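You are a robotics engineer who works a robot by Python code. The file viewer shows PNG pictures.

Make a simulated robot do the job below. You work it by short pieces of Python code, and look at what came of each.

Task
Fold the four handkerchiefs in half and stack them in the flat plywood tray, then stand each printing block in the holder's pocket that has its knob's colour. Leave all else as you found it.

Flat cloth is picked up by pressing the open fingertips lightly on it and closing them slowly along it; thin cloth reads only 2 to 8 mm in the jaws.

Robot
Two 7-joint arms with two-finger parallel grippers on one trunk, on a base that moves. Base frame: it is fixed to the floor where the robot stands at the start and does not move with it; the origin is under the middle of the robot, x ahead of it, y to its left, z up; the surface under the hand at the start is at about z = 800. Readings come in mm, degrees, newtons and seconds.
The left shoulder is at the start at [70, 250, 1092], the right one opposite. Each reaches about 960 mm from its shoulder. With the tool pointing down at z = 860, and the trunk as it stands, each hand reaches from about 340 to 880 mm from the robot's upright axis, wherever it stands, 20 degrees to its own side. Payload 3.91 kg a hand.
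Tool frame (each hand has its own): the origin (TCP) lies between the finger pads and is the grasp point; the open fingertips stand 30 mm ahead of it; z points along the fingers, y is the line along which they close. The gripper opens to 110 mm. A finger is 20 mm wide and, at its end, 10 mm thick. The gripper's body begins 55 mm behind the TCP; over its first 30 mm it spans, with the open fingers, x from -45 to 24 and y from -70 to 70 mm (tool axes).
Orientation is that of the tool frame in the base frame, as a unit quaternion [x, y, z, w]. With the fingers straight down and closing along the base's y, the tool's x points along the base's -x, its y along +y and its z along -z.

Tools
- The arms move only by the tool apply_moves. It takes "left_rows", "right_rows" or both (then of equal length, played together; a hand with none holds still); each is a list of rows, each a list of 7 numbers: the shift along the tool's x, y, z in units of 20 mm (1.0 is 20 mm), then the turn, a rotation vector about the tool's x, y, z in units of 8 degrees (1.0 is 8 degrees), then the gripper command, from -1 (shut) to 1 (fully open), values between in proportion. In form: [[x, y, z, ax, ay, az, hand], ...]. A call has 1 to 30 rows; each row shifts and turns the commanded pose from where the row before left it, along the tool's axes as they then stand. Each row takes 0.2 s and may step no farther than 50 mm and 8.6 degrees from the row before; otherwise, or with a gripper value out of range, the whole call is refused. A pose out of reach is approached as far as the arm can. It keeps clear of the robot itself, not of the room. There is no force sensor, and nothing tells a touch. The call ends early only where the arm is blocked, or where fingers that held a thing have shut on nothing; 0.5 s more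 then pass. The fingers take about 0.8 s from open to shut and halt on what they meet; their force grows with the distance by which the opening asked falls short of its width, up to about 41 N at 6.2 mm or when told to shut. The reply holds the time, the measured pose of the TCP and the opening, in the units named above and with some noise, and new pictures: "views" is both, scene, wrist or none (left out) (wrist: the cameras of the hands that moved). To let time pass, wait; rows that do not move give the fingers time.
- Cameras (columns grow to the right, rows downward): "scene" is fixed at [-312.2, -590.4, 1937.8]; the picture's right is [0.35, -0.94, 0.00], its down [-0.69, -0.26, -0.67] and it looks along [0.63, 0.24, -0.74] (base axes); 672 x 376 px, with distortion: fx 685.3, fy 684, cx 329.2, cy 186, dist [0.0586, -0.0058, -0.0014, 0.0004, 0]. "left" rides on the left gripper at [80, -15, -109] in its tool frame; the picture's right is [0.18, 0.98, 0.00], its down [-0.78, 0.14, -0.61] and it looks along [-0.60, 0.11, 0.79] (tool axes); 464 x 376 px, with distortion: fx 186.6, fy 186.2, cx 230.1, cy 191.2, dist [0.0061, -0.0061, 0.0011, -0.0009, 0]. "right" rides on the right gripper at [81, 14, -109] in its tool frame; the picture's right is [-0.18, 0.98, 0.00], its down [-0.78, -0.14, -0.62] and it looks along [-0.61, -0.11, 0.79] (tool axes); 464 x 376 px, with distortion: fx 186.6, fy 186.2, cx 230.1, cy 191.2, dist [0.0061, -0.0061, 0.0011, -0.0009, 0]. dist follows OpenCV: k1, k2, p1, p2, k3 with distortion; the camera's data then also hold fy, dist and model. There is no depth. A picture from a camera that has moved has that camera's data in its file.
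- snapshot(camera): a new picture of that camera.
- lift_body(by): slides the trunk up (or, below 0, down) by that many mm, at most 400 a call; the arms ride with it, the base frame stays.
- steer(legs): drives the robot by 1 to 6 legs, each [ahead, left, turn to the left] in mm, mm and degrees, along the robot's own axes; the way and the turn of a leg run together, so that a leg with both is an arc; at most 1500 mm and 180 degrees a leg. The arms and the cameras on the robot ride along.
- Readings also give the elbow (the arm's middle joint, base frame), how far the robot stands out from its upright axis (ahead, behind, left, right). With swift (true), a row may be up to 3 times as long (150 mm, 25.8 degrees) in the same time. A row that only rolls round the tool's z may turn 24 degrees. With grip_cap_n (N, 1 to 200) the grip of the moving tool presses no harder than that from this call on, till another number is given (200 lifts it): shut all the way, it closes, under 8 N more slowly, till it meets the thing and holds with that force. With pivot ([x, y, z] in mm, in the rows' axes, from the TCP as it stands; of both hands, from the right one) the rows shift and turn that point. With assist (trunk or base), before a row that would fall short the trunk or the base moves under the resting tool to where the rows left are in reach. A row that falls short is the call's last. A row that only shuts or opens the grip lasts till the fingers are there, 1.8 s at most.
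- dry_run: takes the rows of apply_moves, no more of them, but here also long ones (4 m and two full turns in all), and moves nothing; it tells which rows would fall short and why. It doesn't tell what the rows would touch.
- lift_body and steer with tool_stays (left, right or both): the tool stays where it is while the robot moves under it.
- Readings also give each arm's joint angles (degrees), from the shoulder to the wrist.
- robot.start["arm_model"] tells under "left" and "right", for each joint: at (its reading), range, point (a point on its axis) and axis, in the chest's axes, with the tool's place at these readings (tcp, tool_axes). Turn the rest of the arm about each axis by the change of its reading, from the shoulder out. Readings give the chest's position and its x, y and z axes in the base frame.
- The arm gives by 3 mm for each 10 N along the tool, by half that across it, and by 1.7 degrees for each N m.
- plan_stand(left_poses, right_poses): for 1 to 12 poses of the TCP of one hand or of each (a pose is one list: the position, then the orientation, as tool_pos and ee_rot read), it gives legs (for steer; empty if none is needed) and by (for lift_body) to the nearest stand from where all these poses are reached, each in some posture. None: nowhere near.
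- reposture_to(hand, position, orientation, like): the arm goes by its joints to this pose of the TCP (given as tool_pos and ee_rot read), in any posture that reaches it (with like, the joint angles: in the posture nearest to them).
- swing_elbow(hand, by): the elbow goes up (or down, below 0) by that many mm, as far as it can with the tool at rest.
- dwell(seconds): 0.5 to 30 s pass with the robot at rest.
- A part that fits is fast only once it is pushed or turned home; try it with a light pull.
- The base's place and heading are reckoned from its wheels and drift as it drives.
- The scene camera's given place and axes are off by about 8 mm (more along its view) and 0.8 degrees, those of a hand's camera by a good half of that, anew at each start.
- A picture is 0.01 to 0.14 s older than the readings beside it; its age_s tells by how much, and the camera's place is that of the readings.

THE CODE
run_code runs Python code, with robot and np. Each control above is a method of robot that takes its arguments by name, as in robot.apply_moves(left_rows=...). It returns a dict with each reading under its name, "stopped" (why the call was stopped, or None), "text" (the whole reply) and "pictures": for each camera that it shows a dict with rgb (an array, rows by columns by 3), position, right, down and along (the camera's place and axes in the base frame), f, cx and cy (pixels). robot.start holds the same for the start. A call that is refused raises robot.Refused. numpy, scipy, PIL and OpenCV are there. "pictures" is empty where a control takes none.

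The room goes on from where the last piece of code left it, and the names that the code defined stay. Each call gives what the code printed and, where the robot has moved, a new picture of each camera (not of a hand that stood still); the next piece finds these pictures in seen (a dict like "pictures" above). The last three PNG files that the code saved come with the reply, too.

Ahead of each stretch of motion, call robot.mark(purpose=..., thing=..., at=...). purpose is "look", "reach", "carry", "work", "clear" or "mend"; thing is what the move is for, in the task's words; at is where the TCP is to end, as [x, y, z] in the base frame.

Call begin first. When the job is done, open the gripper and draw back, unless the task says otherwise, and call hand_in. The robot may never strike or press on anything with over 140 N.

Request:
begin()

```text
The code runs in /workdir/runs/start0.
time_s: 0.0
left_tool_pos: [565.5, -113.9, 1141.8]
left_ee_rot: [0.002, 1.0, -0.002, -0.002]
left_finger_gap: 110.0
left_joint angles: [116.5, -0.2, -90.4, 69.2, 115.3, -98.4, 71.1]
left_elbow: [428.0, 228.0, 1270.0]
right_tool_pos: [351.8, -455.7, 1032.8]
right_ee_rot: [-0.002, 1.0, 0.004, -0.002]
right_finger_gap: 110.0
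right_joint angles: [22.7, 120.4, -16.3, 128.6, 118.0, -79.6, 25.4]
right_elbow: [11.9, -598.0, 1282.0]
trunk travel left (down, up): [-527.0, 413.0]
robot x, y, heading: [-3.3, 1.2, -0.0]
stands out: [620.0, 290.0, 310.0, 680.0]
chest position: [3.2, -2.3, 1091.6]
chest axes: [[1.0, 0.0001, -0.0029], [-0.0001, 1.0, 0.002], [0.0029, -0.002, 1.0]]
at 0 s; pictures: scene, right, left
```

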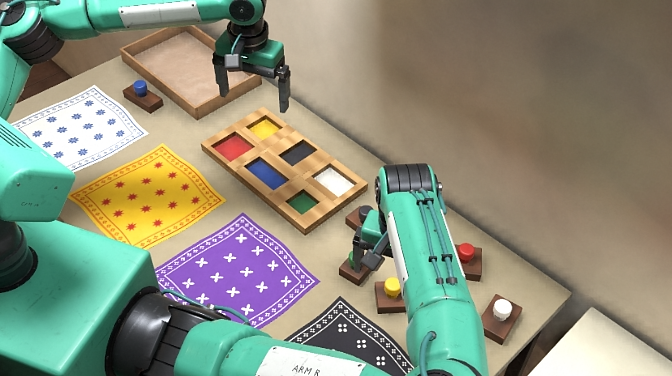

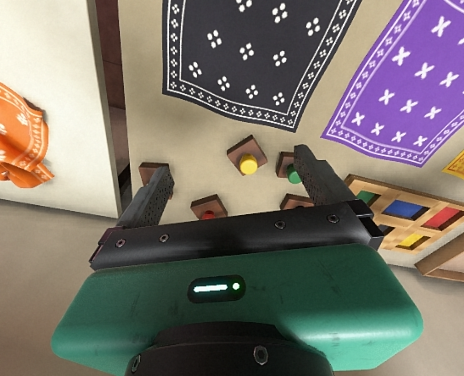

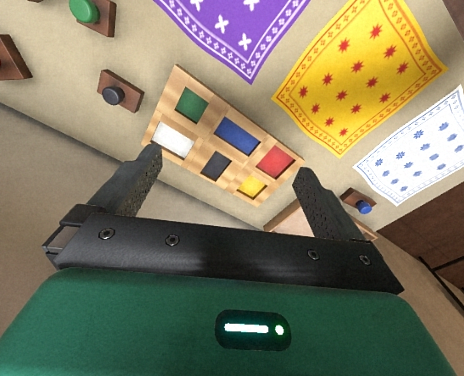

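```python
import cv2, os, json
from PIL import Image
print(robot.start.keys())
for k,v in robot.start.items():
    if k not in('pictures','text'): print(k,v)
for k,p in robot.start['pictures'].items():
    print(k,{a:b for a,b in p.items() if a!='rgb'})
def save(name,rgb,s=3):
    Image.fromarray(cv2.resize(np.ascontiguousarray(rgb),None,fx=s,fy=s,interpolation=cv2.INTER_CUBIC)).save(name)
for k,p in robot.start['pictures'].items():
    save(k+'0.png',p['rgb'],3)
print(os.listdir('.'))
print([m for m in dir(robot) if not m.startswith('_')])
```

```text
dict_keys(['stopped', 'text', 'time_s', 'left_tool_pos', 'left_ee_rot', 'left_finger_gap', 'left_joint angles', 'left_elbow', 'right_tool_pos', 'right_ee_rot', 'right_finger_gap', 'right_joint angles', 'right_elbow', 'trunk travel left (down, up)', 'robot x, y, heading', 'stands out', 'chest position', 'chest axes', 'pictures', 'arm_model'])
stopped None
time_s 0.0
left_tool_pos [565.5, -113.9, 1141.8]
left_ee_rot [0.002, 1.0, -0.002, -0.002]
left_finger_gap 110.0
left_joint angles [116.5, -0.2, -90.4, 69.2, 115.3, -98.4, 71.1]
left_elbow [428.0, 228.0, 1270.0]
right_tool_pos [351.8, -455.7, 1032.8]
right_ee_rot [-0.002, 1.0, 0.004, -0.002]
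right_finger_gap 110.0
right_joint angles [22.7, 120.4, -16.3, 128.6, 118.0, -79.6, 25.4]
right_elbow [11.9, -598.0, 1282.0]
trunk travel left (down, up) [-527.0, 413.0]
robot x, y, heading [-3.3, 1.2, -0.0]
stands out [620.0, 290.0, 310.0, 680.0]
chest position [3.2, -2.3, 1091.6]
chest axes [[1.0, 0.0001, -0.0029], [-0.0001, 1.0, 0.002], [0.0029, -0.002, 1.0]]
arm_model {'left': {'at': [116.49, -0.22, -90.43, 69.21, 115.3, -98.43, 71.11], 'range': [[-66.0, 170.0], [-23.0, 147.0], [-147.0, 147.0], [2.0, 144.0], [-164.0, 164.0], [-115.0, 115.0], [-172.0, 172.0]], 'point': [[66.8, 176.6, 0.2], [66.8, 252.2, 0.0], [174.0, 251.8, 53.9], [424.3, 231.0, 179.3], [478.5, 127.2, 205.9], [558.3, -108.3, 244.5], [558.4, -108.6, 189.5]], 'axis': [[0.0, -1.0, 0.002], [-0.4486, 0.0018, 0.8937], [-0.8937, 0.003, -0.4486], [0.4486, 0.0057, -0.8937], [-0.3171, 0.9359, -0.1532], [-0.9472, -0.3208, 0.0007], [-0.0015, 0.0066, 1.0]], 'slides': [False, False, False, False, False, False, False], 'tcp': [558.6, -109.5, 54.5], 'tool_axes': [[-1.0, 0.0032, -0.0016], [0.0032, 1.0, -0.0066], [0.0015, -0.0066, -1.0]]}, 'right': {'at': [22.66, 120.44, -16.33, 128.64, 118.01, -79.58, 25.45], 'range': [[-66.0, 170.0], [-23.0, 147.0], [-147.0, 147.0], [2.0, 144.0], [-164.0, 164.0], [-115.0, 115.0], [-172.0, 172.0]], 'point': [[66.8, -172.2, 0.9], [66.8, -247.8, 1.0], [43.2, -351.1, 57.3], [7.7, -595.1, 191.5], [121.9, -559.8, 179.8], [345.1, -452.5, 135.5], [345.3, -452.2, 80.5]], 'axis': [[0.0, -1.0, 0.002], [-0.9217, -0.0008, -0.388], [-0.1966, -0.8612, 0.4687], [-0.0618, 0.4879, 0.8707], [0.8871, 0.4267, -0.1761], [0.4329, -0.9014, -0.0035], [0.0029, 0.0052, -1.0]], 'slides': [False, False, False, False, False, False, False], 'tcp': [345.7, -451.5, -54.5], 'tool_axes': [[-1.0, -0.0036, -0.0029], [-0.0036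, 1.0, 0.0052], [0.0029, 0.0052, -1.0]]}}
scene {'position': array([-312.2, -590.4, 1937.8]), 'right': array([ 0.3542, -0.9352,  0.    ]), 'down': array([-0.6902, -0.2614, -0.6748]), 'along': array([ 0.631,  0.239, -0.738]), 'f': 685.3, 'cx': 329.2, 'cy': 186.0, 'fy': 684.0, 'dist': array([ 0.0586, -0.0058, -0.0014,  0.0004,  0.    ]), 'model': 'radial', 'age_s': 0.076}
right {'position': array([ 271.5, -442.8, 1142.8]), 'right': array([0.1747, 0.9846, 0.0091]), 'down': array([ 0.7773, -0.1436,  0.6125]), 'along': array([ 0.6044, -0.0999, -0.7904]), 'f': 186.6, 'cx': 230.1, 'cy': 191.2, 'fy': 186.2, 'dist': array([ 0.0061, -0.0061,  0.0011, -0.0009,  0.    ]), 'model': 'radial', 'age_s': 0.065}
left {'position': array([ 485.2, -127.3, 1250.7]), 'right': array([-0.1748,  0.9846, -0.0016]), 'down': array([0.7781, 0.1391, 0.6126]), 'along': array([ 0.6034,  0.1058, -0.7904]), 'f': 186.6, 'cx': 230.1, 'cy': 191.2, 'fy': 186.2, 'dist': array([ 0.0061, -0.0061,  0.0011, -0.0009,  0.    ]), 'model': 'radial', 'age_s': 0.068}
['now.json', '.link', 'left0.png', '.new', '.mark', '.shown', 'right0.png', 'scene0.png', 'printed.txt', 'pics']
['Refused', 'start']
at 0 s; pictures: right0.png, left0.png
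```

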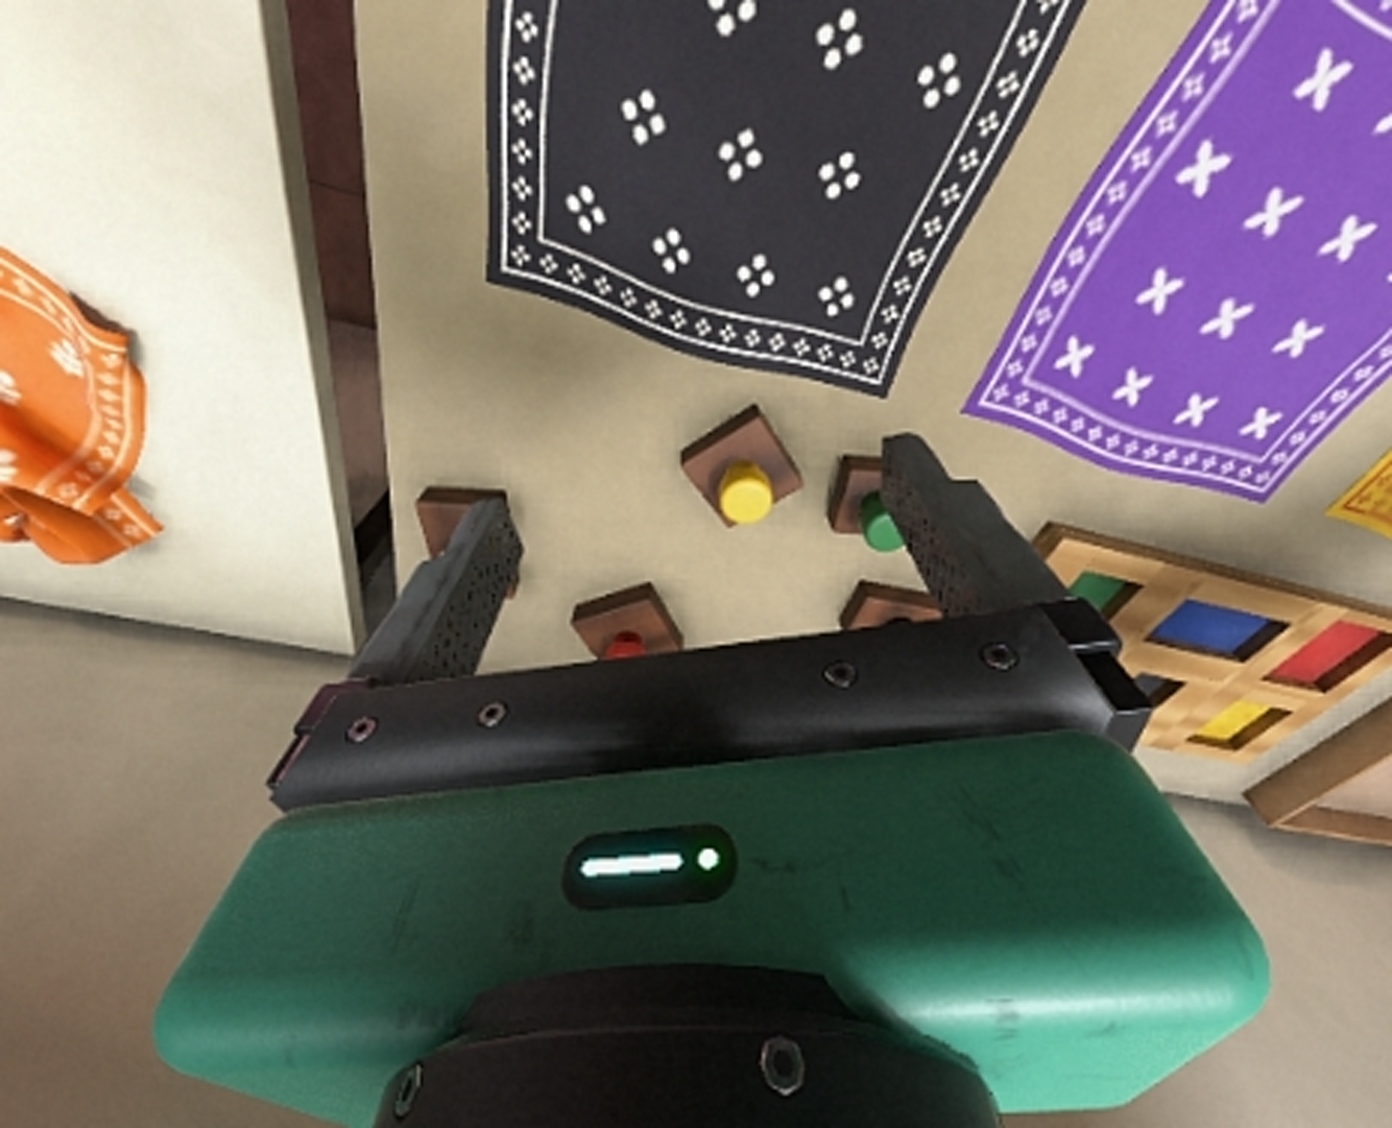

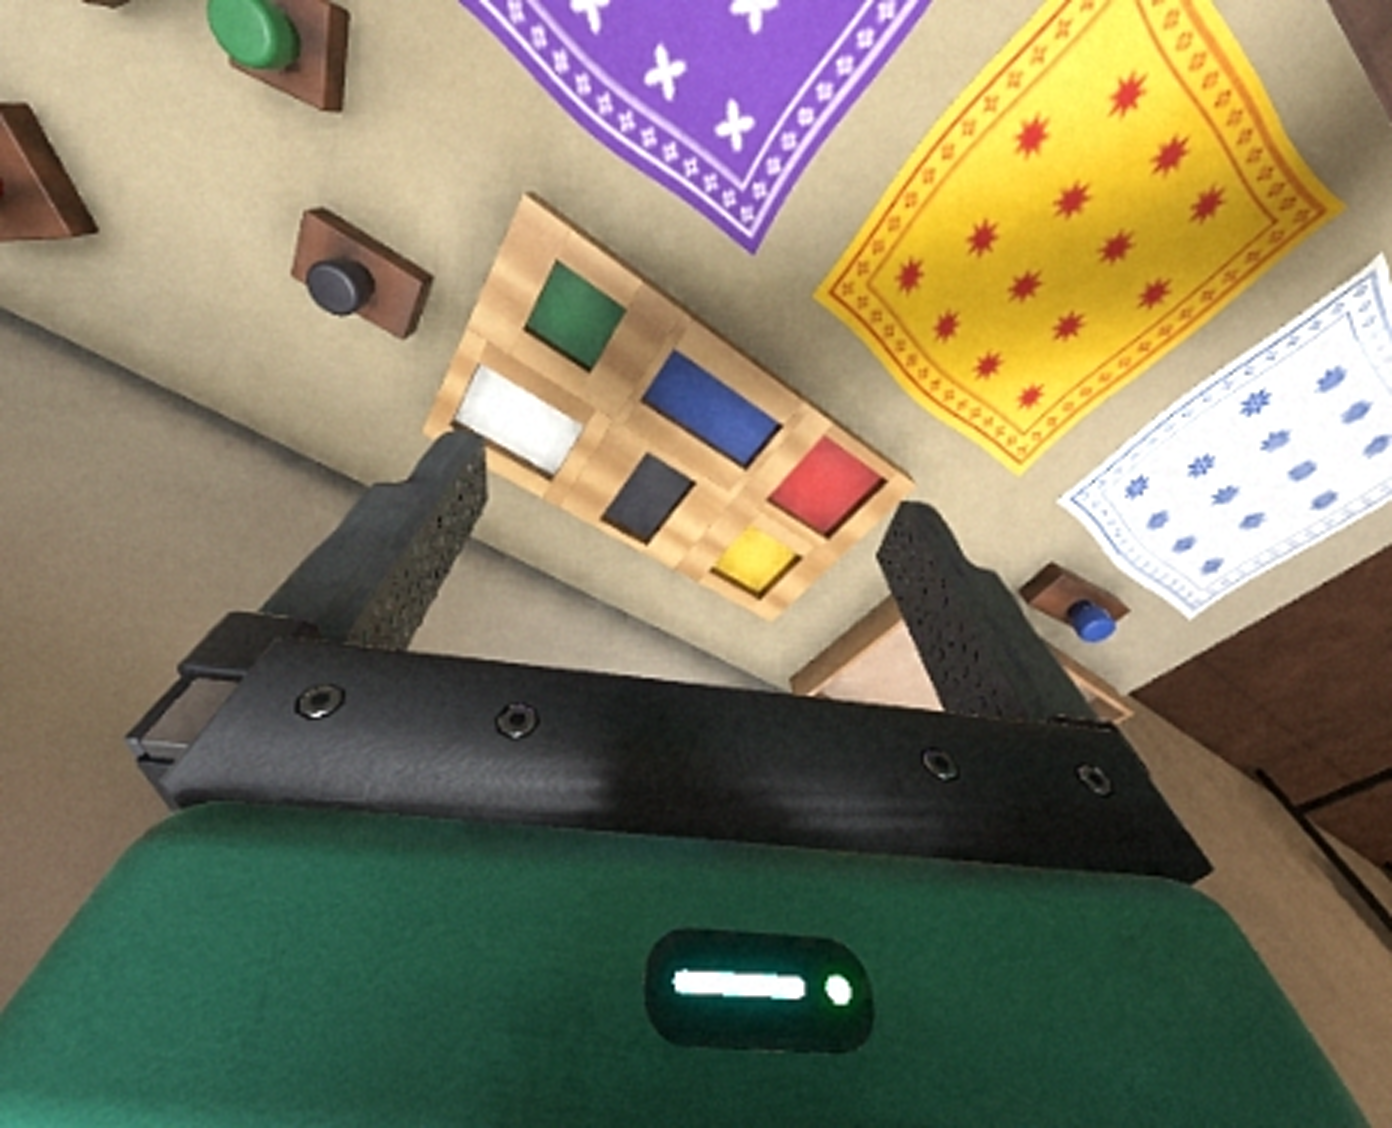

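View /workdir/runs/start0/scene0.png

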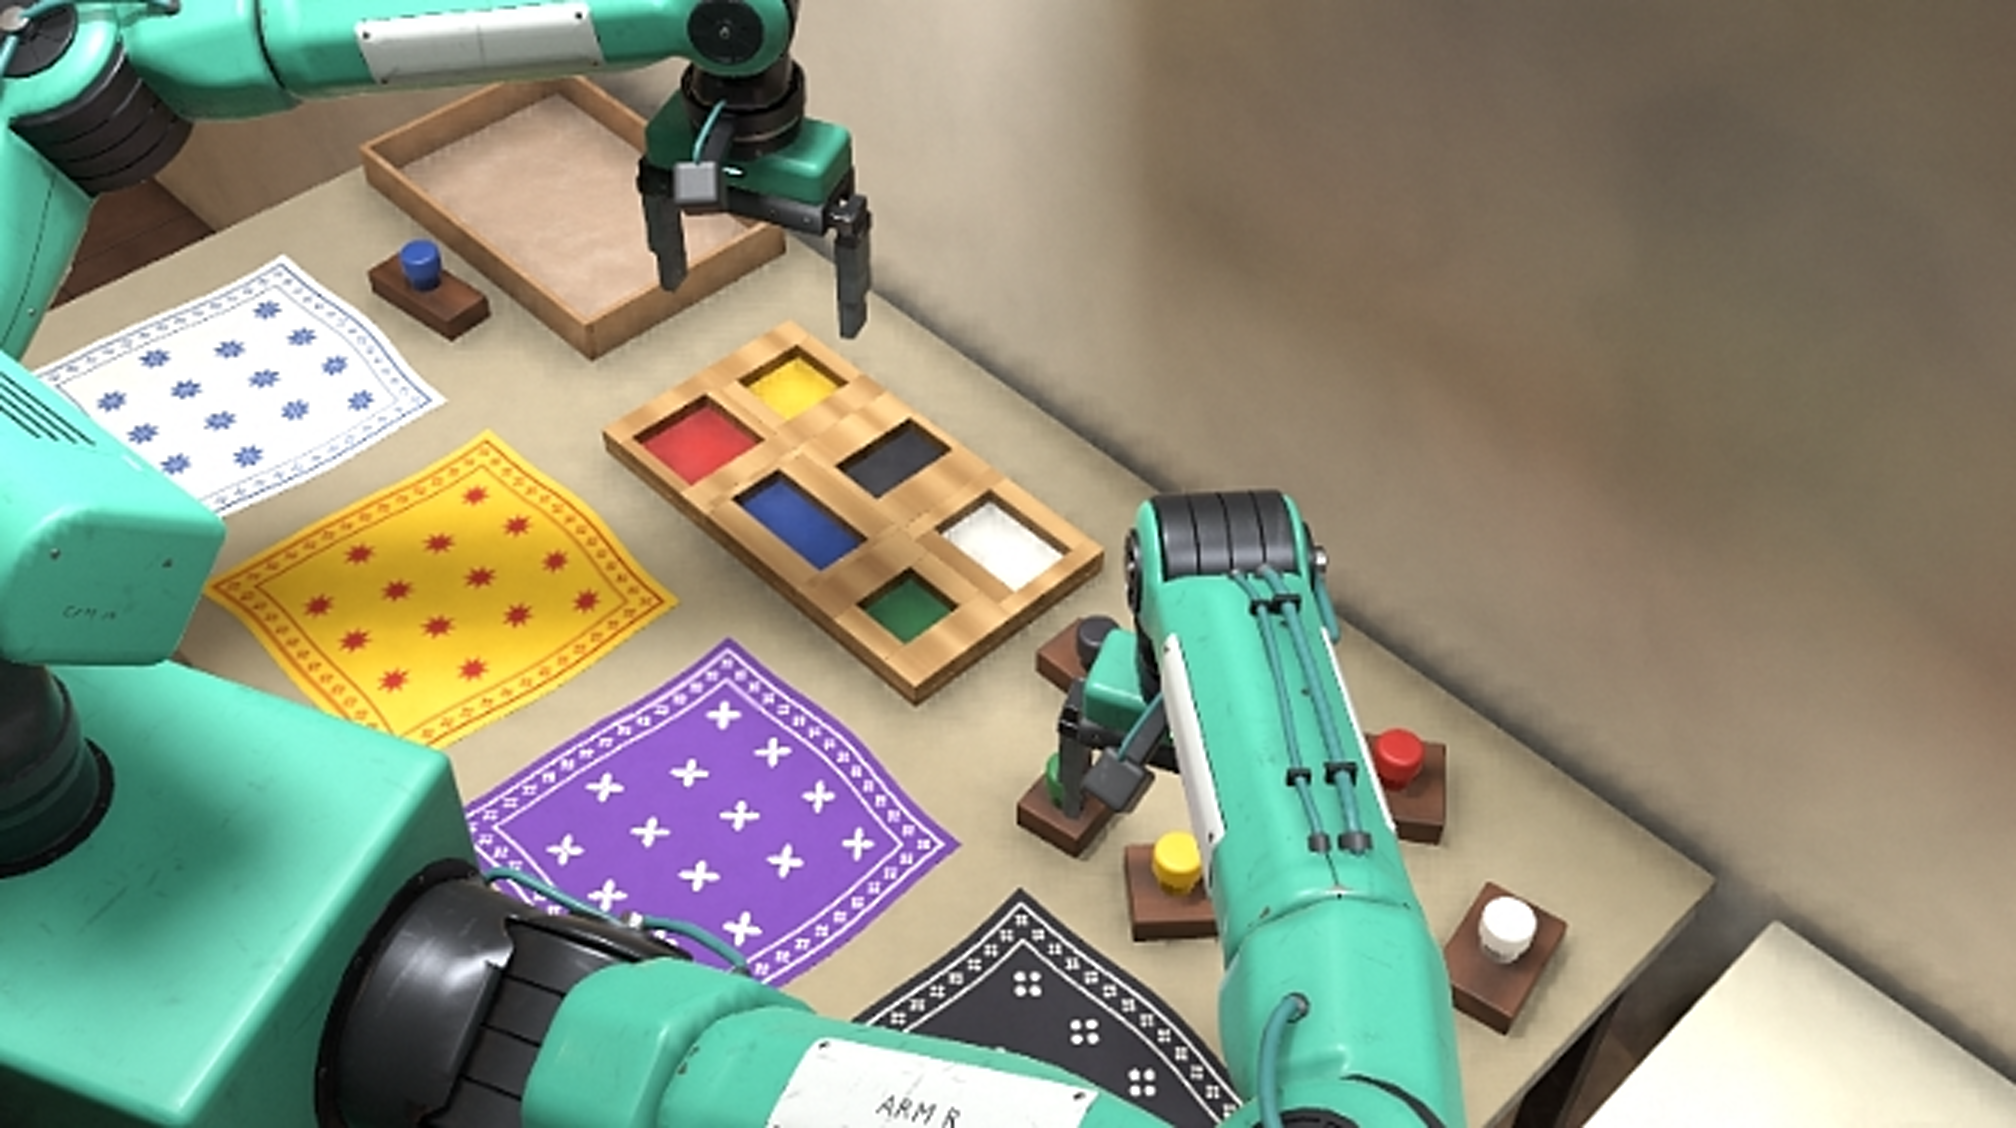

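```python
from scipy.spatial.transform import Rotation as Rot
def camK(p): return np.array([[p['f'],0,p['cx']],[0,p['fy'],p['cy']],[0,0,1.]])
def camR(p):
    M=np.array([p['right'],p['down'],p['along']],float); u,s,vt=np.linalg.svd(M); return u@vt
def proj(p,X):
    X=np.asarray(X,float).reshape(-1,3); c=(X-p['position'])@camR(p).T
    z=np.maximum(c[:,2],1e-3); x=c[:,0]/z; y=c[:,1]/z
    k1,k2,p1,p2,k3=p['dist']; r2=x*x+y*y; d=1+k1*r2+k2*r2**2+k3*r2**3
    xd=x*d+2*p1*x*y+p2*(r2+2*x*x); yd=y*d+p1*(r2+2*y*y)+2*p2*x*y
    uv=np.c_[p['f']*xd+p['cx'],p['fy']*yd+p['cy']]
    uv[(c[:,2]<1)|(r2>3.2)]=-1000
    return uv
def ray(p,uv):
    uv=np.asarray(uv,float).reshape(-1,1,2)
    n=cv2.undistortPoints(uv,camK(p),np.array(p['dist'])).reshape(-1,2)
    d=np.c_[n,np.ones(len(n))]@camR(p); return d/np.linalg.norm(d,axis=1)[:,None]
def hit(p,uv,z=800):
    d=ray(p,uv); t=(z-p['position'][2])/d[:,2]; return p['position']+d*t[:,None]
def tri(ps,uvs):
    A=np.zeros((3,3));b=np.zeros(3);ds=[]
    for p,uv in zip(ps,uvs):
        d=ray(p,uv)[0];M=np.eye(3)-np.outer(d,d);A+=M;b+=M@p['position'];ds.append(M)
    X=np.linalg.solve(A,b); return X,[float(np.linalg.norm(M@(X-p['position']))) for M,p in zip(ds,ps)]
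def ortho(p,x0,x1,y0,y1,z=800,s=1.0,grid=50):
    # up=+x, left=+y
    xs=np.arange(x1,x0,-1/s); ys=np.arange(y1,y0,-1/s)
    X,Y=np.meshgrid(xs,ys,indexing='ij')
    uv=proj(p,np.c_[X.ravel(),Y.ravel(),np.full(X.size,z)]).reshape(*X.shape,2).astype(np.float32)
    im=cv2.remap(np.ascontiguousarray(p['rgb']),uv[...,0],uv[...,1],cv2.INTER_CUBIC)
    if grid:
        ov=im.copy()
        for x in np.arange(np.ceil(x0/grid)*grid,x1,grid):
            r=int(round((x1-x)*s)); cv2.line(ov,(0,r),(im.shape[1],r),(0,255,255),1)
        for y in np.arange(np.ceil(y0/grid)*grid,y1,grid):
            c=int(round((y1-y)*s)); cv2.line(ov,(c,0),(c,im.shape[0]),(0,255,255),1)
        im=cv2.addWeighted(im,.72,ov,.28,0)
        for x in np.arange(np.ceil(x0/grid)*grid,x1,grid):
            cv2.putText(im,str(int(x)),(2,int((x1-x)*s)-2),0,.42,(255,0,0),1)
        for y in np.arange(np.ceil(y0/grid)*grid,y1,grid):
            cv2.putText(im,str(int(y)),(int((y1-y)*s)+2,12),0,.42,(255,0,0),1)
    return im
def sv(n,im): Image.fromarray(im).save(n)
P0=robot.start['pictures']
for k in P0: sv('o_'+k+'.png',ortho(P0[k],100,900,-750,700,800,1.2))
```

```text
at 0 s; pictures: o_scene.png, o_right.png, o_left.png
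```

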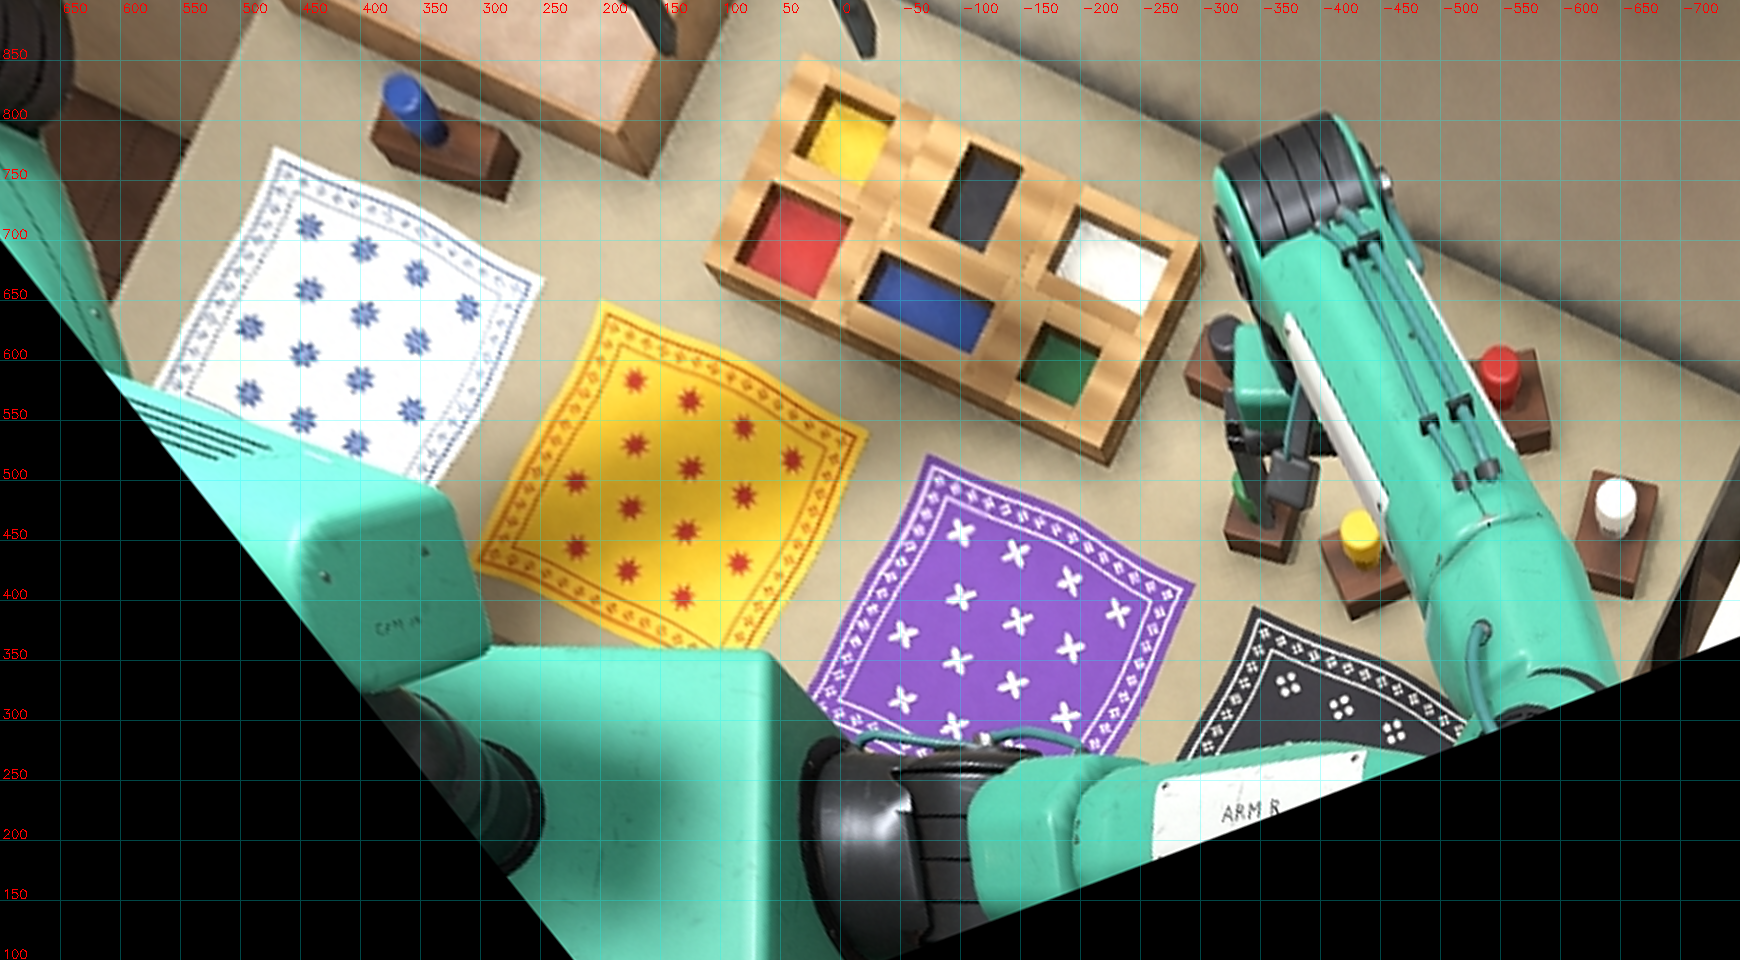

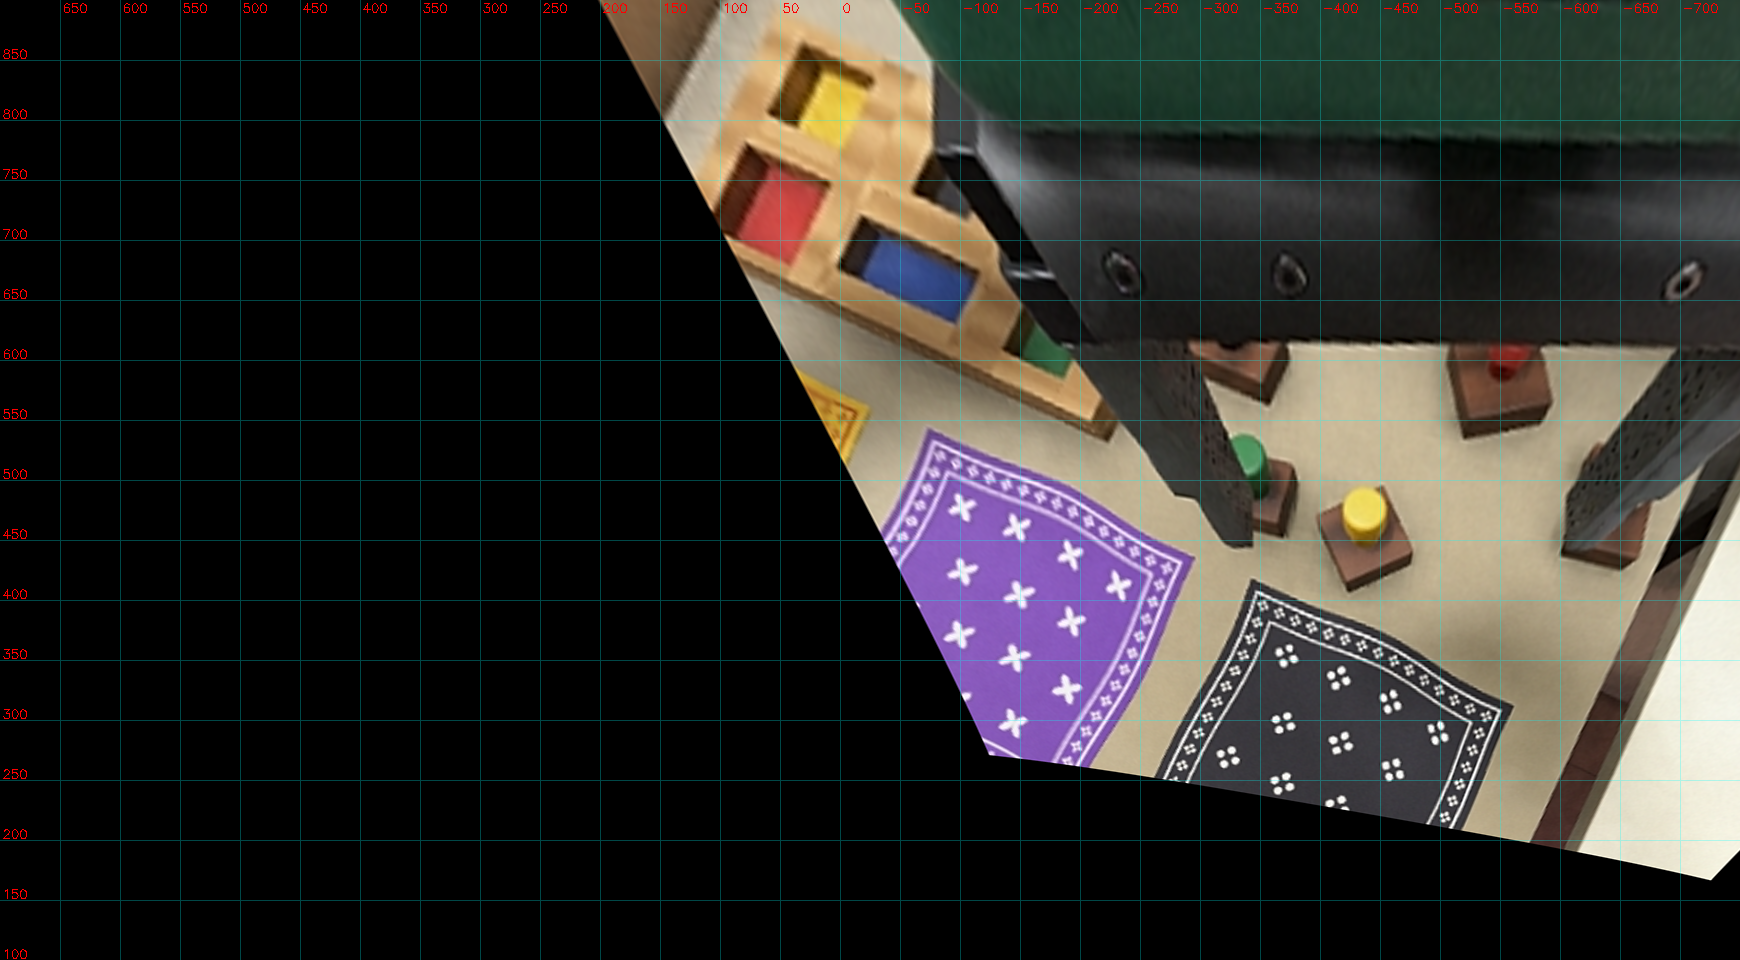

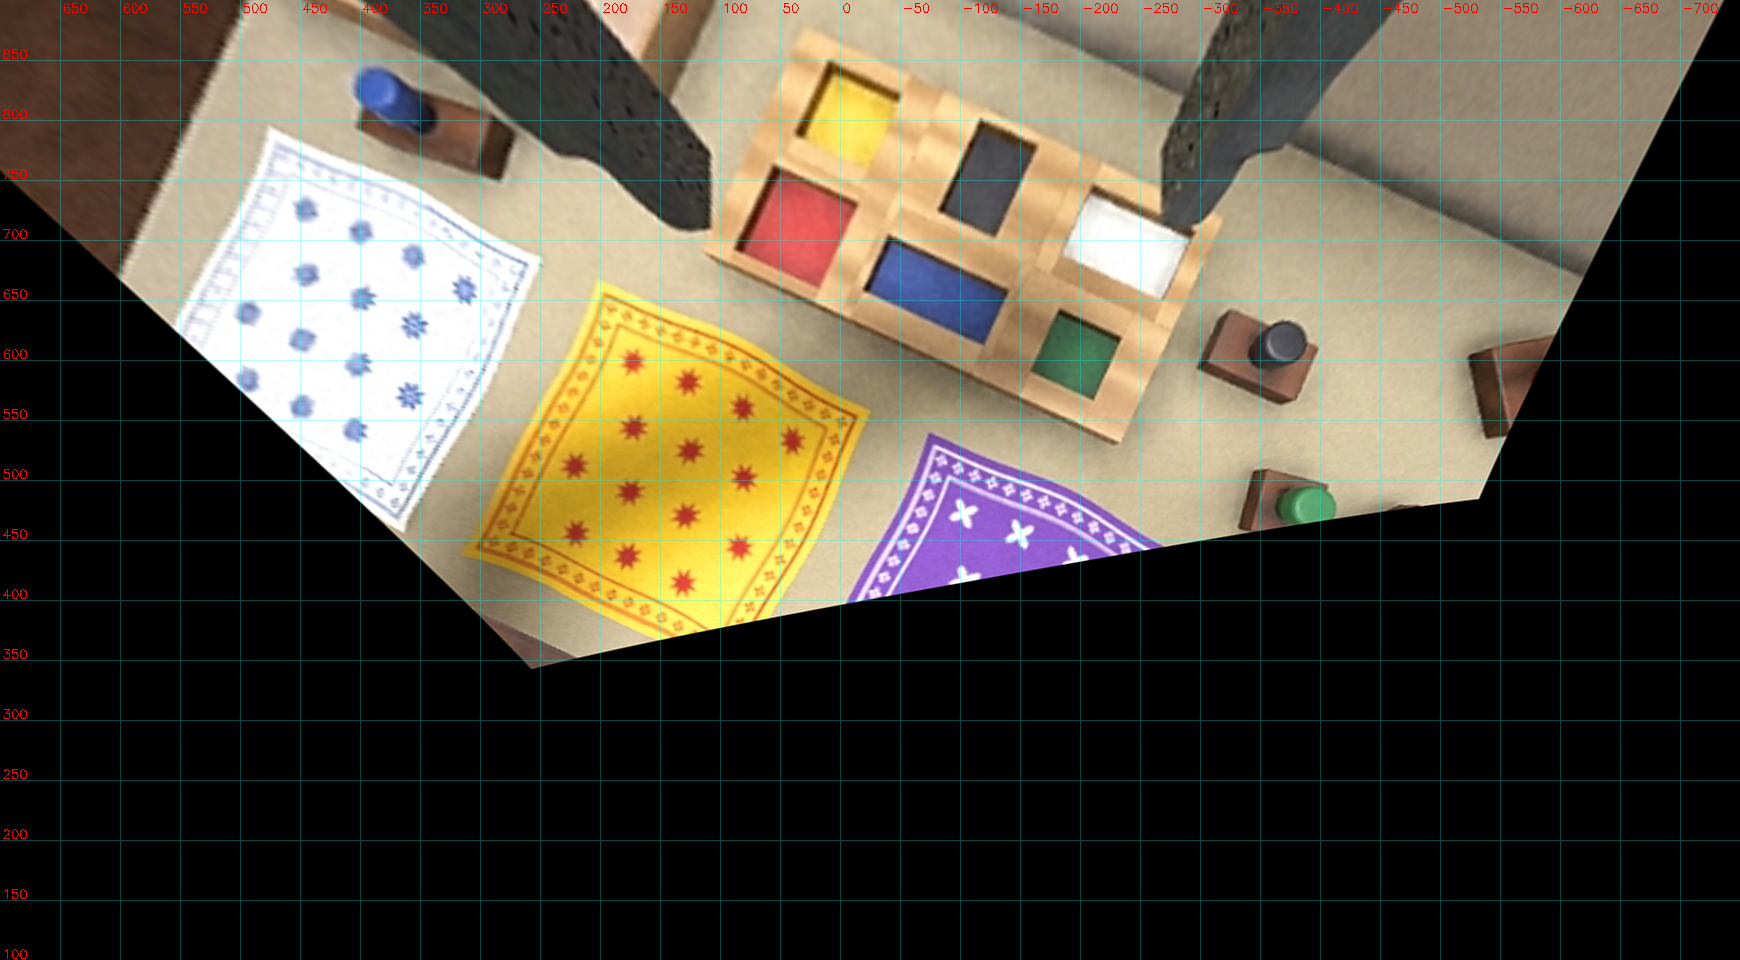

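```python
def refine(p,xy,z=800,r=14,s=2):
    # centroid of a pattern mark near xy (in this camera's own rectified view)
    xy=np.array(xy,float)
    for it in range(3):
        im=ortho(p,xy[0]-r-4,xy[0]+r+4,xy[1]-r-4,xy[1]+r+4,z,s,0).astype(float)
        n=im.shape[0];m=im.shape[1]
        I,J=np.mgrid[:n,:m]; X=xy[0]+r+4-I/s; Y=xy[1]+r+4-J/s
        rr=np.hypot(X-xy[0],Y-xy[1]); bg=np.median(im[(rr>r+1)&(rr<r+4)],0)
        w=np.linalg.norm(im-bg,axis=2); w=np.clip(w-0.3*w[rr<r].max(),0,None)*(rr<r+1)
        xy=np.array([(w*X).sum(),(w*Y).sum()])/w.sum()
    return xy
def o2w(c,r): return (900-r/1.2,700-c/1.2)
SL=[((310,226),(305,209)),((364,249),(360,232)),((417,273),(414,256)),((467,307),(464,290)),((310,289),(306,274)),((364,315),(362,298)),((417,342),(413,325)),((250,326),(248,313)),((304,354),(301,340)),((360,380),(357,364)),((411,410),(409,396)),((303,419),(301,407)),((356,443),(355,430)),
((635,380),(632,361)),((690,400),(688,382)),((743,427),(742,408)),((792,460),(792,441)),((636,445),(633,428)),((690,468),(690,451)),((744,496),(744,478)),((576,482),(574,466)),((630,508),(629,492)),((686,531),(685,515)),((739,563),(739,548)),((577,547),(576,533)),((628,571),(627,556)),((683,597),(683,583)),((961,532),(963,514)),((1016,553),(1019,535))]
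SR=[((961,532),(962,507)),((1016,553),(1017,527)),((1069,581),(1070,555)),((1117,612),(1118,585)),((961,597),(962,571)),((1018,621),(1019,595)),((1070,648),(1071,621)),((958,661),(959,634)),((1013,685),(1014,657)),((1066,716),(1067,689)),((1288,684),(1286,656)),((1341,707),(1338,678)),((1393,731),(1391,701))]
obs=[]
for lst,k in((SL,'left'),(SR,'right')):
    for a,b in lst:
        A=refine(P0['scene'],o2w(*a));B=refine(P0[k],o2w(*b))
        obs.append((k,proj(P0['scene'],[*A,800])[0],proj(P0[k],[*B,800])[0]))
from scipy.optimize import least_squares
def adj(p,d):
    q=dict(p); R=Rot.from_rotvec(np.radians(d[3:6])).as_matrix()
    q['position']=p['position']+d[:3]
    for k in('right','down','along'): q[k]=R@p[k]
    return q
def res(v):
    c={'scene':adj(P0['scene'],v[:6]),'left':adj(P0['left'],v[6:12]),'right':adj(P0['right'],v[12:18])}
    r=[]
    for k,a,b in obs: r+=list((hit(c['scene'],a,v[18])-hit(c[k],b,v[18]))[0,:2]/0.8)
    r+=list(v[:3]/6)+list(v[3:6]/.55)
    for i in(6,12): r+=list(v[i:i+3]/3.5)+list(v[i+3:i+6]/.4)
    r.append((v[18]-800)/10)
    return np.array(r)
s=least_squares(res,np.r_[np.zeros(18),800.]); np.set_printoptions(precision=2,suppress=True,linewidth=160)
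print(s.x, np.std(s.fun[:2*len(obs)])*.8, np.sqrt(np.diag(np.linalg.inv(s.jac.T@s.jac))))
SC=s.x[:6].copy(); V0=s.x.copy()
```

```text
[  4.27   2.65   0.58  -0.4   -0.7    0.29   2.44   1.97  -5.66   0.28  -0.35  -0.06  -3.89  -2.87   5.63  -0.12  -0.05   0.06 798.62] 0.2823162729558755 [4.61 4.52 4.89 0.17 0.18 0.22 2.79 2.75 2.56 0.14 0.22 0.24 2.6  2.55 2.53 0.26 0.27 0.23 3.61]
at 0 s; pictures: none, as the robot has not moved
```

```python
TH=np.radians(-25.0)
def setT(th):
    global TH,EU,EV
    TH=th; EU=np.array([np.cos(TH),np.sin(TH),0]); EV=np.array([-np.sin(TH),np.cos(TH),0])
setT(TH)
EZ=np.array([0,0,1.])
def W(u,v,z): return u*EU+v*EV+z*EZ
def T(X): X=np.asarray(X,float); return np.stack([X@EU,X@EV,X[...,2]],-1)
def toT(p):
    q=dict(p)
    for k in('position','right','down','along'): q[k]=T(p[k])
    return q
def sc(p): return toT(adj(p,SC))
S0=sc(P0['scene']); L0=toT(adj(P0['left'],V0[6:12])); R0=toT(adj(P0['right'],V0[12:18]))
sv('a.png',ortho(S0,150,950,-550,950,799,1.2))
sv('b.png',ortho(L0,150,950,-550,950,799,1.2))
Image.fromarray(cv2.resize(P0['scene']['rgb'][0:150,90:300],None,fx=8,fy=8,interpolation=cv2.INTER_CUBIC)).save('c.png')
```

```text
at 0 s; pictures: a.png, b.png, c.png
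```

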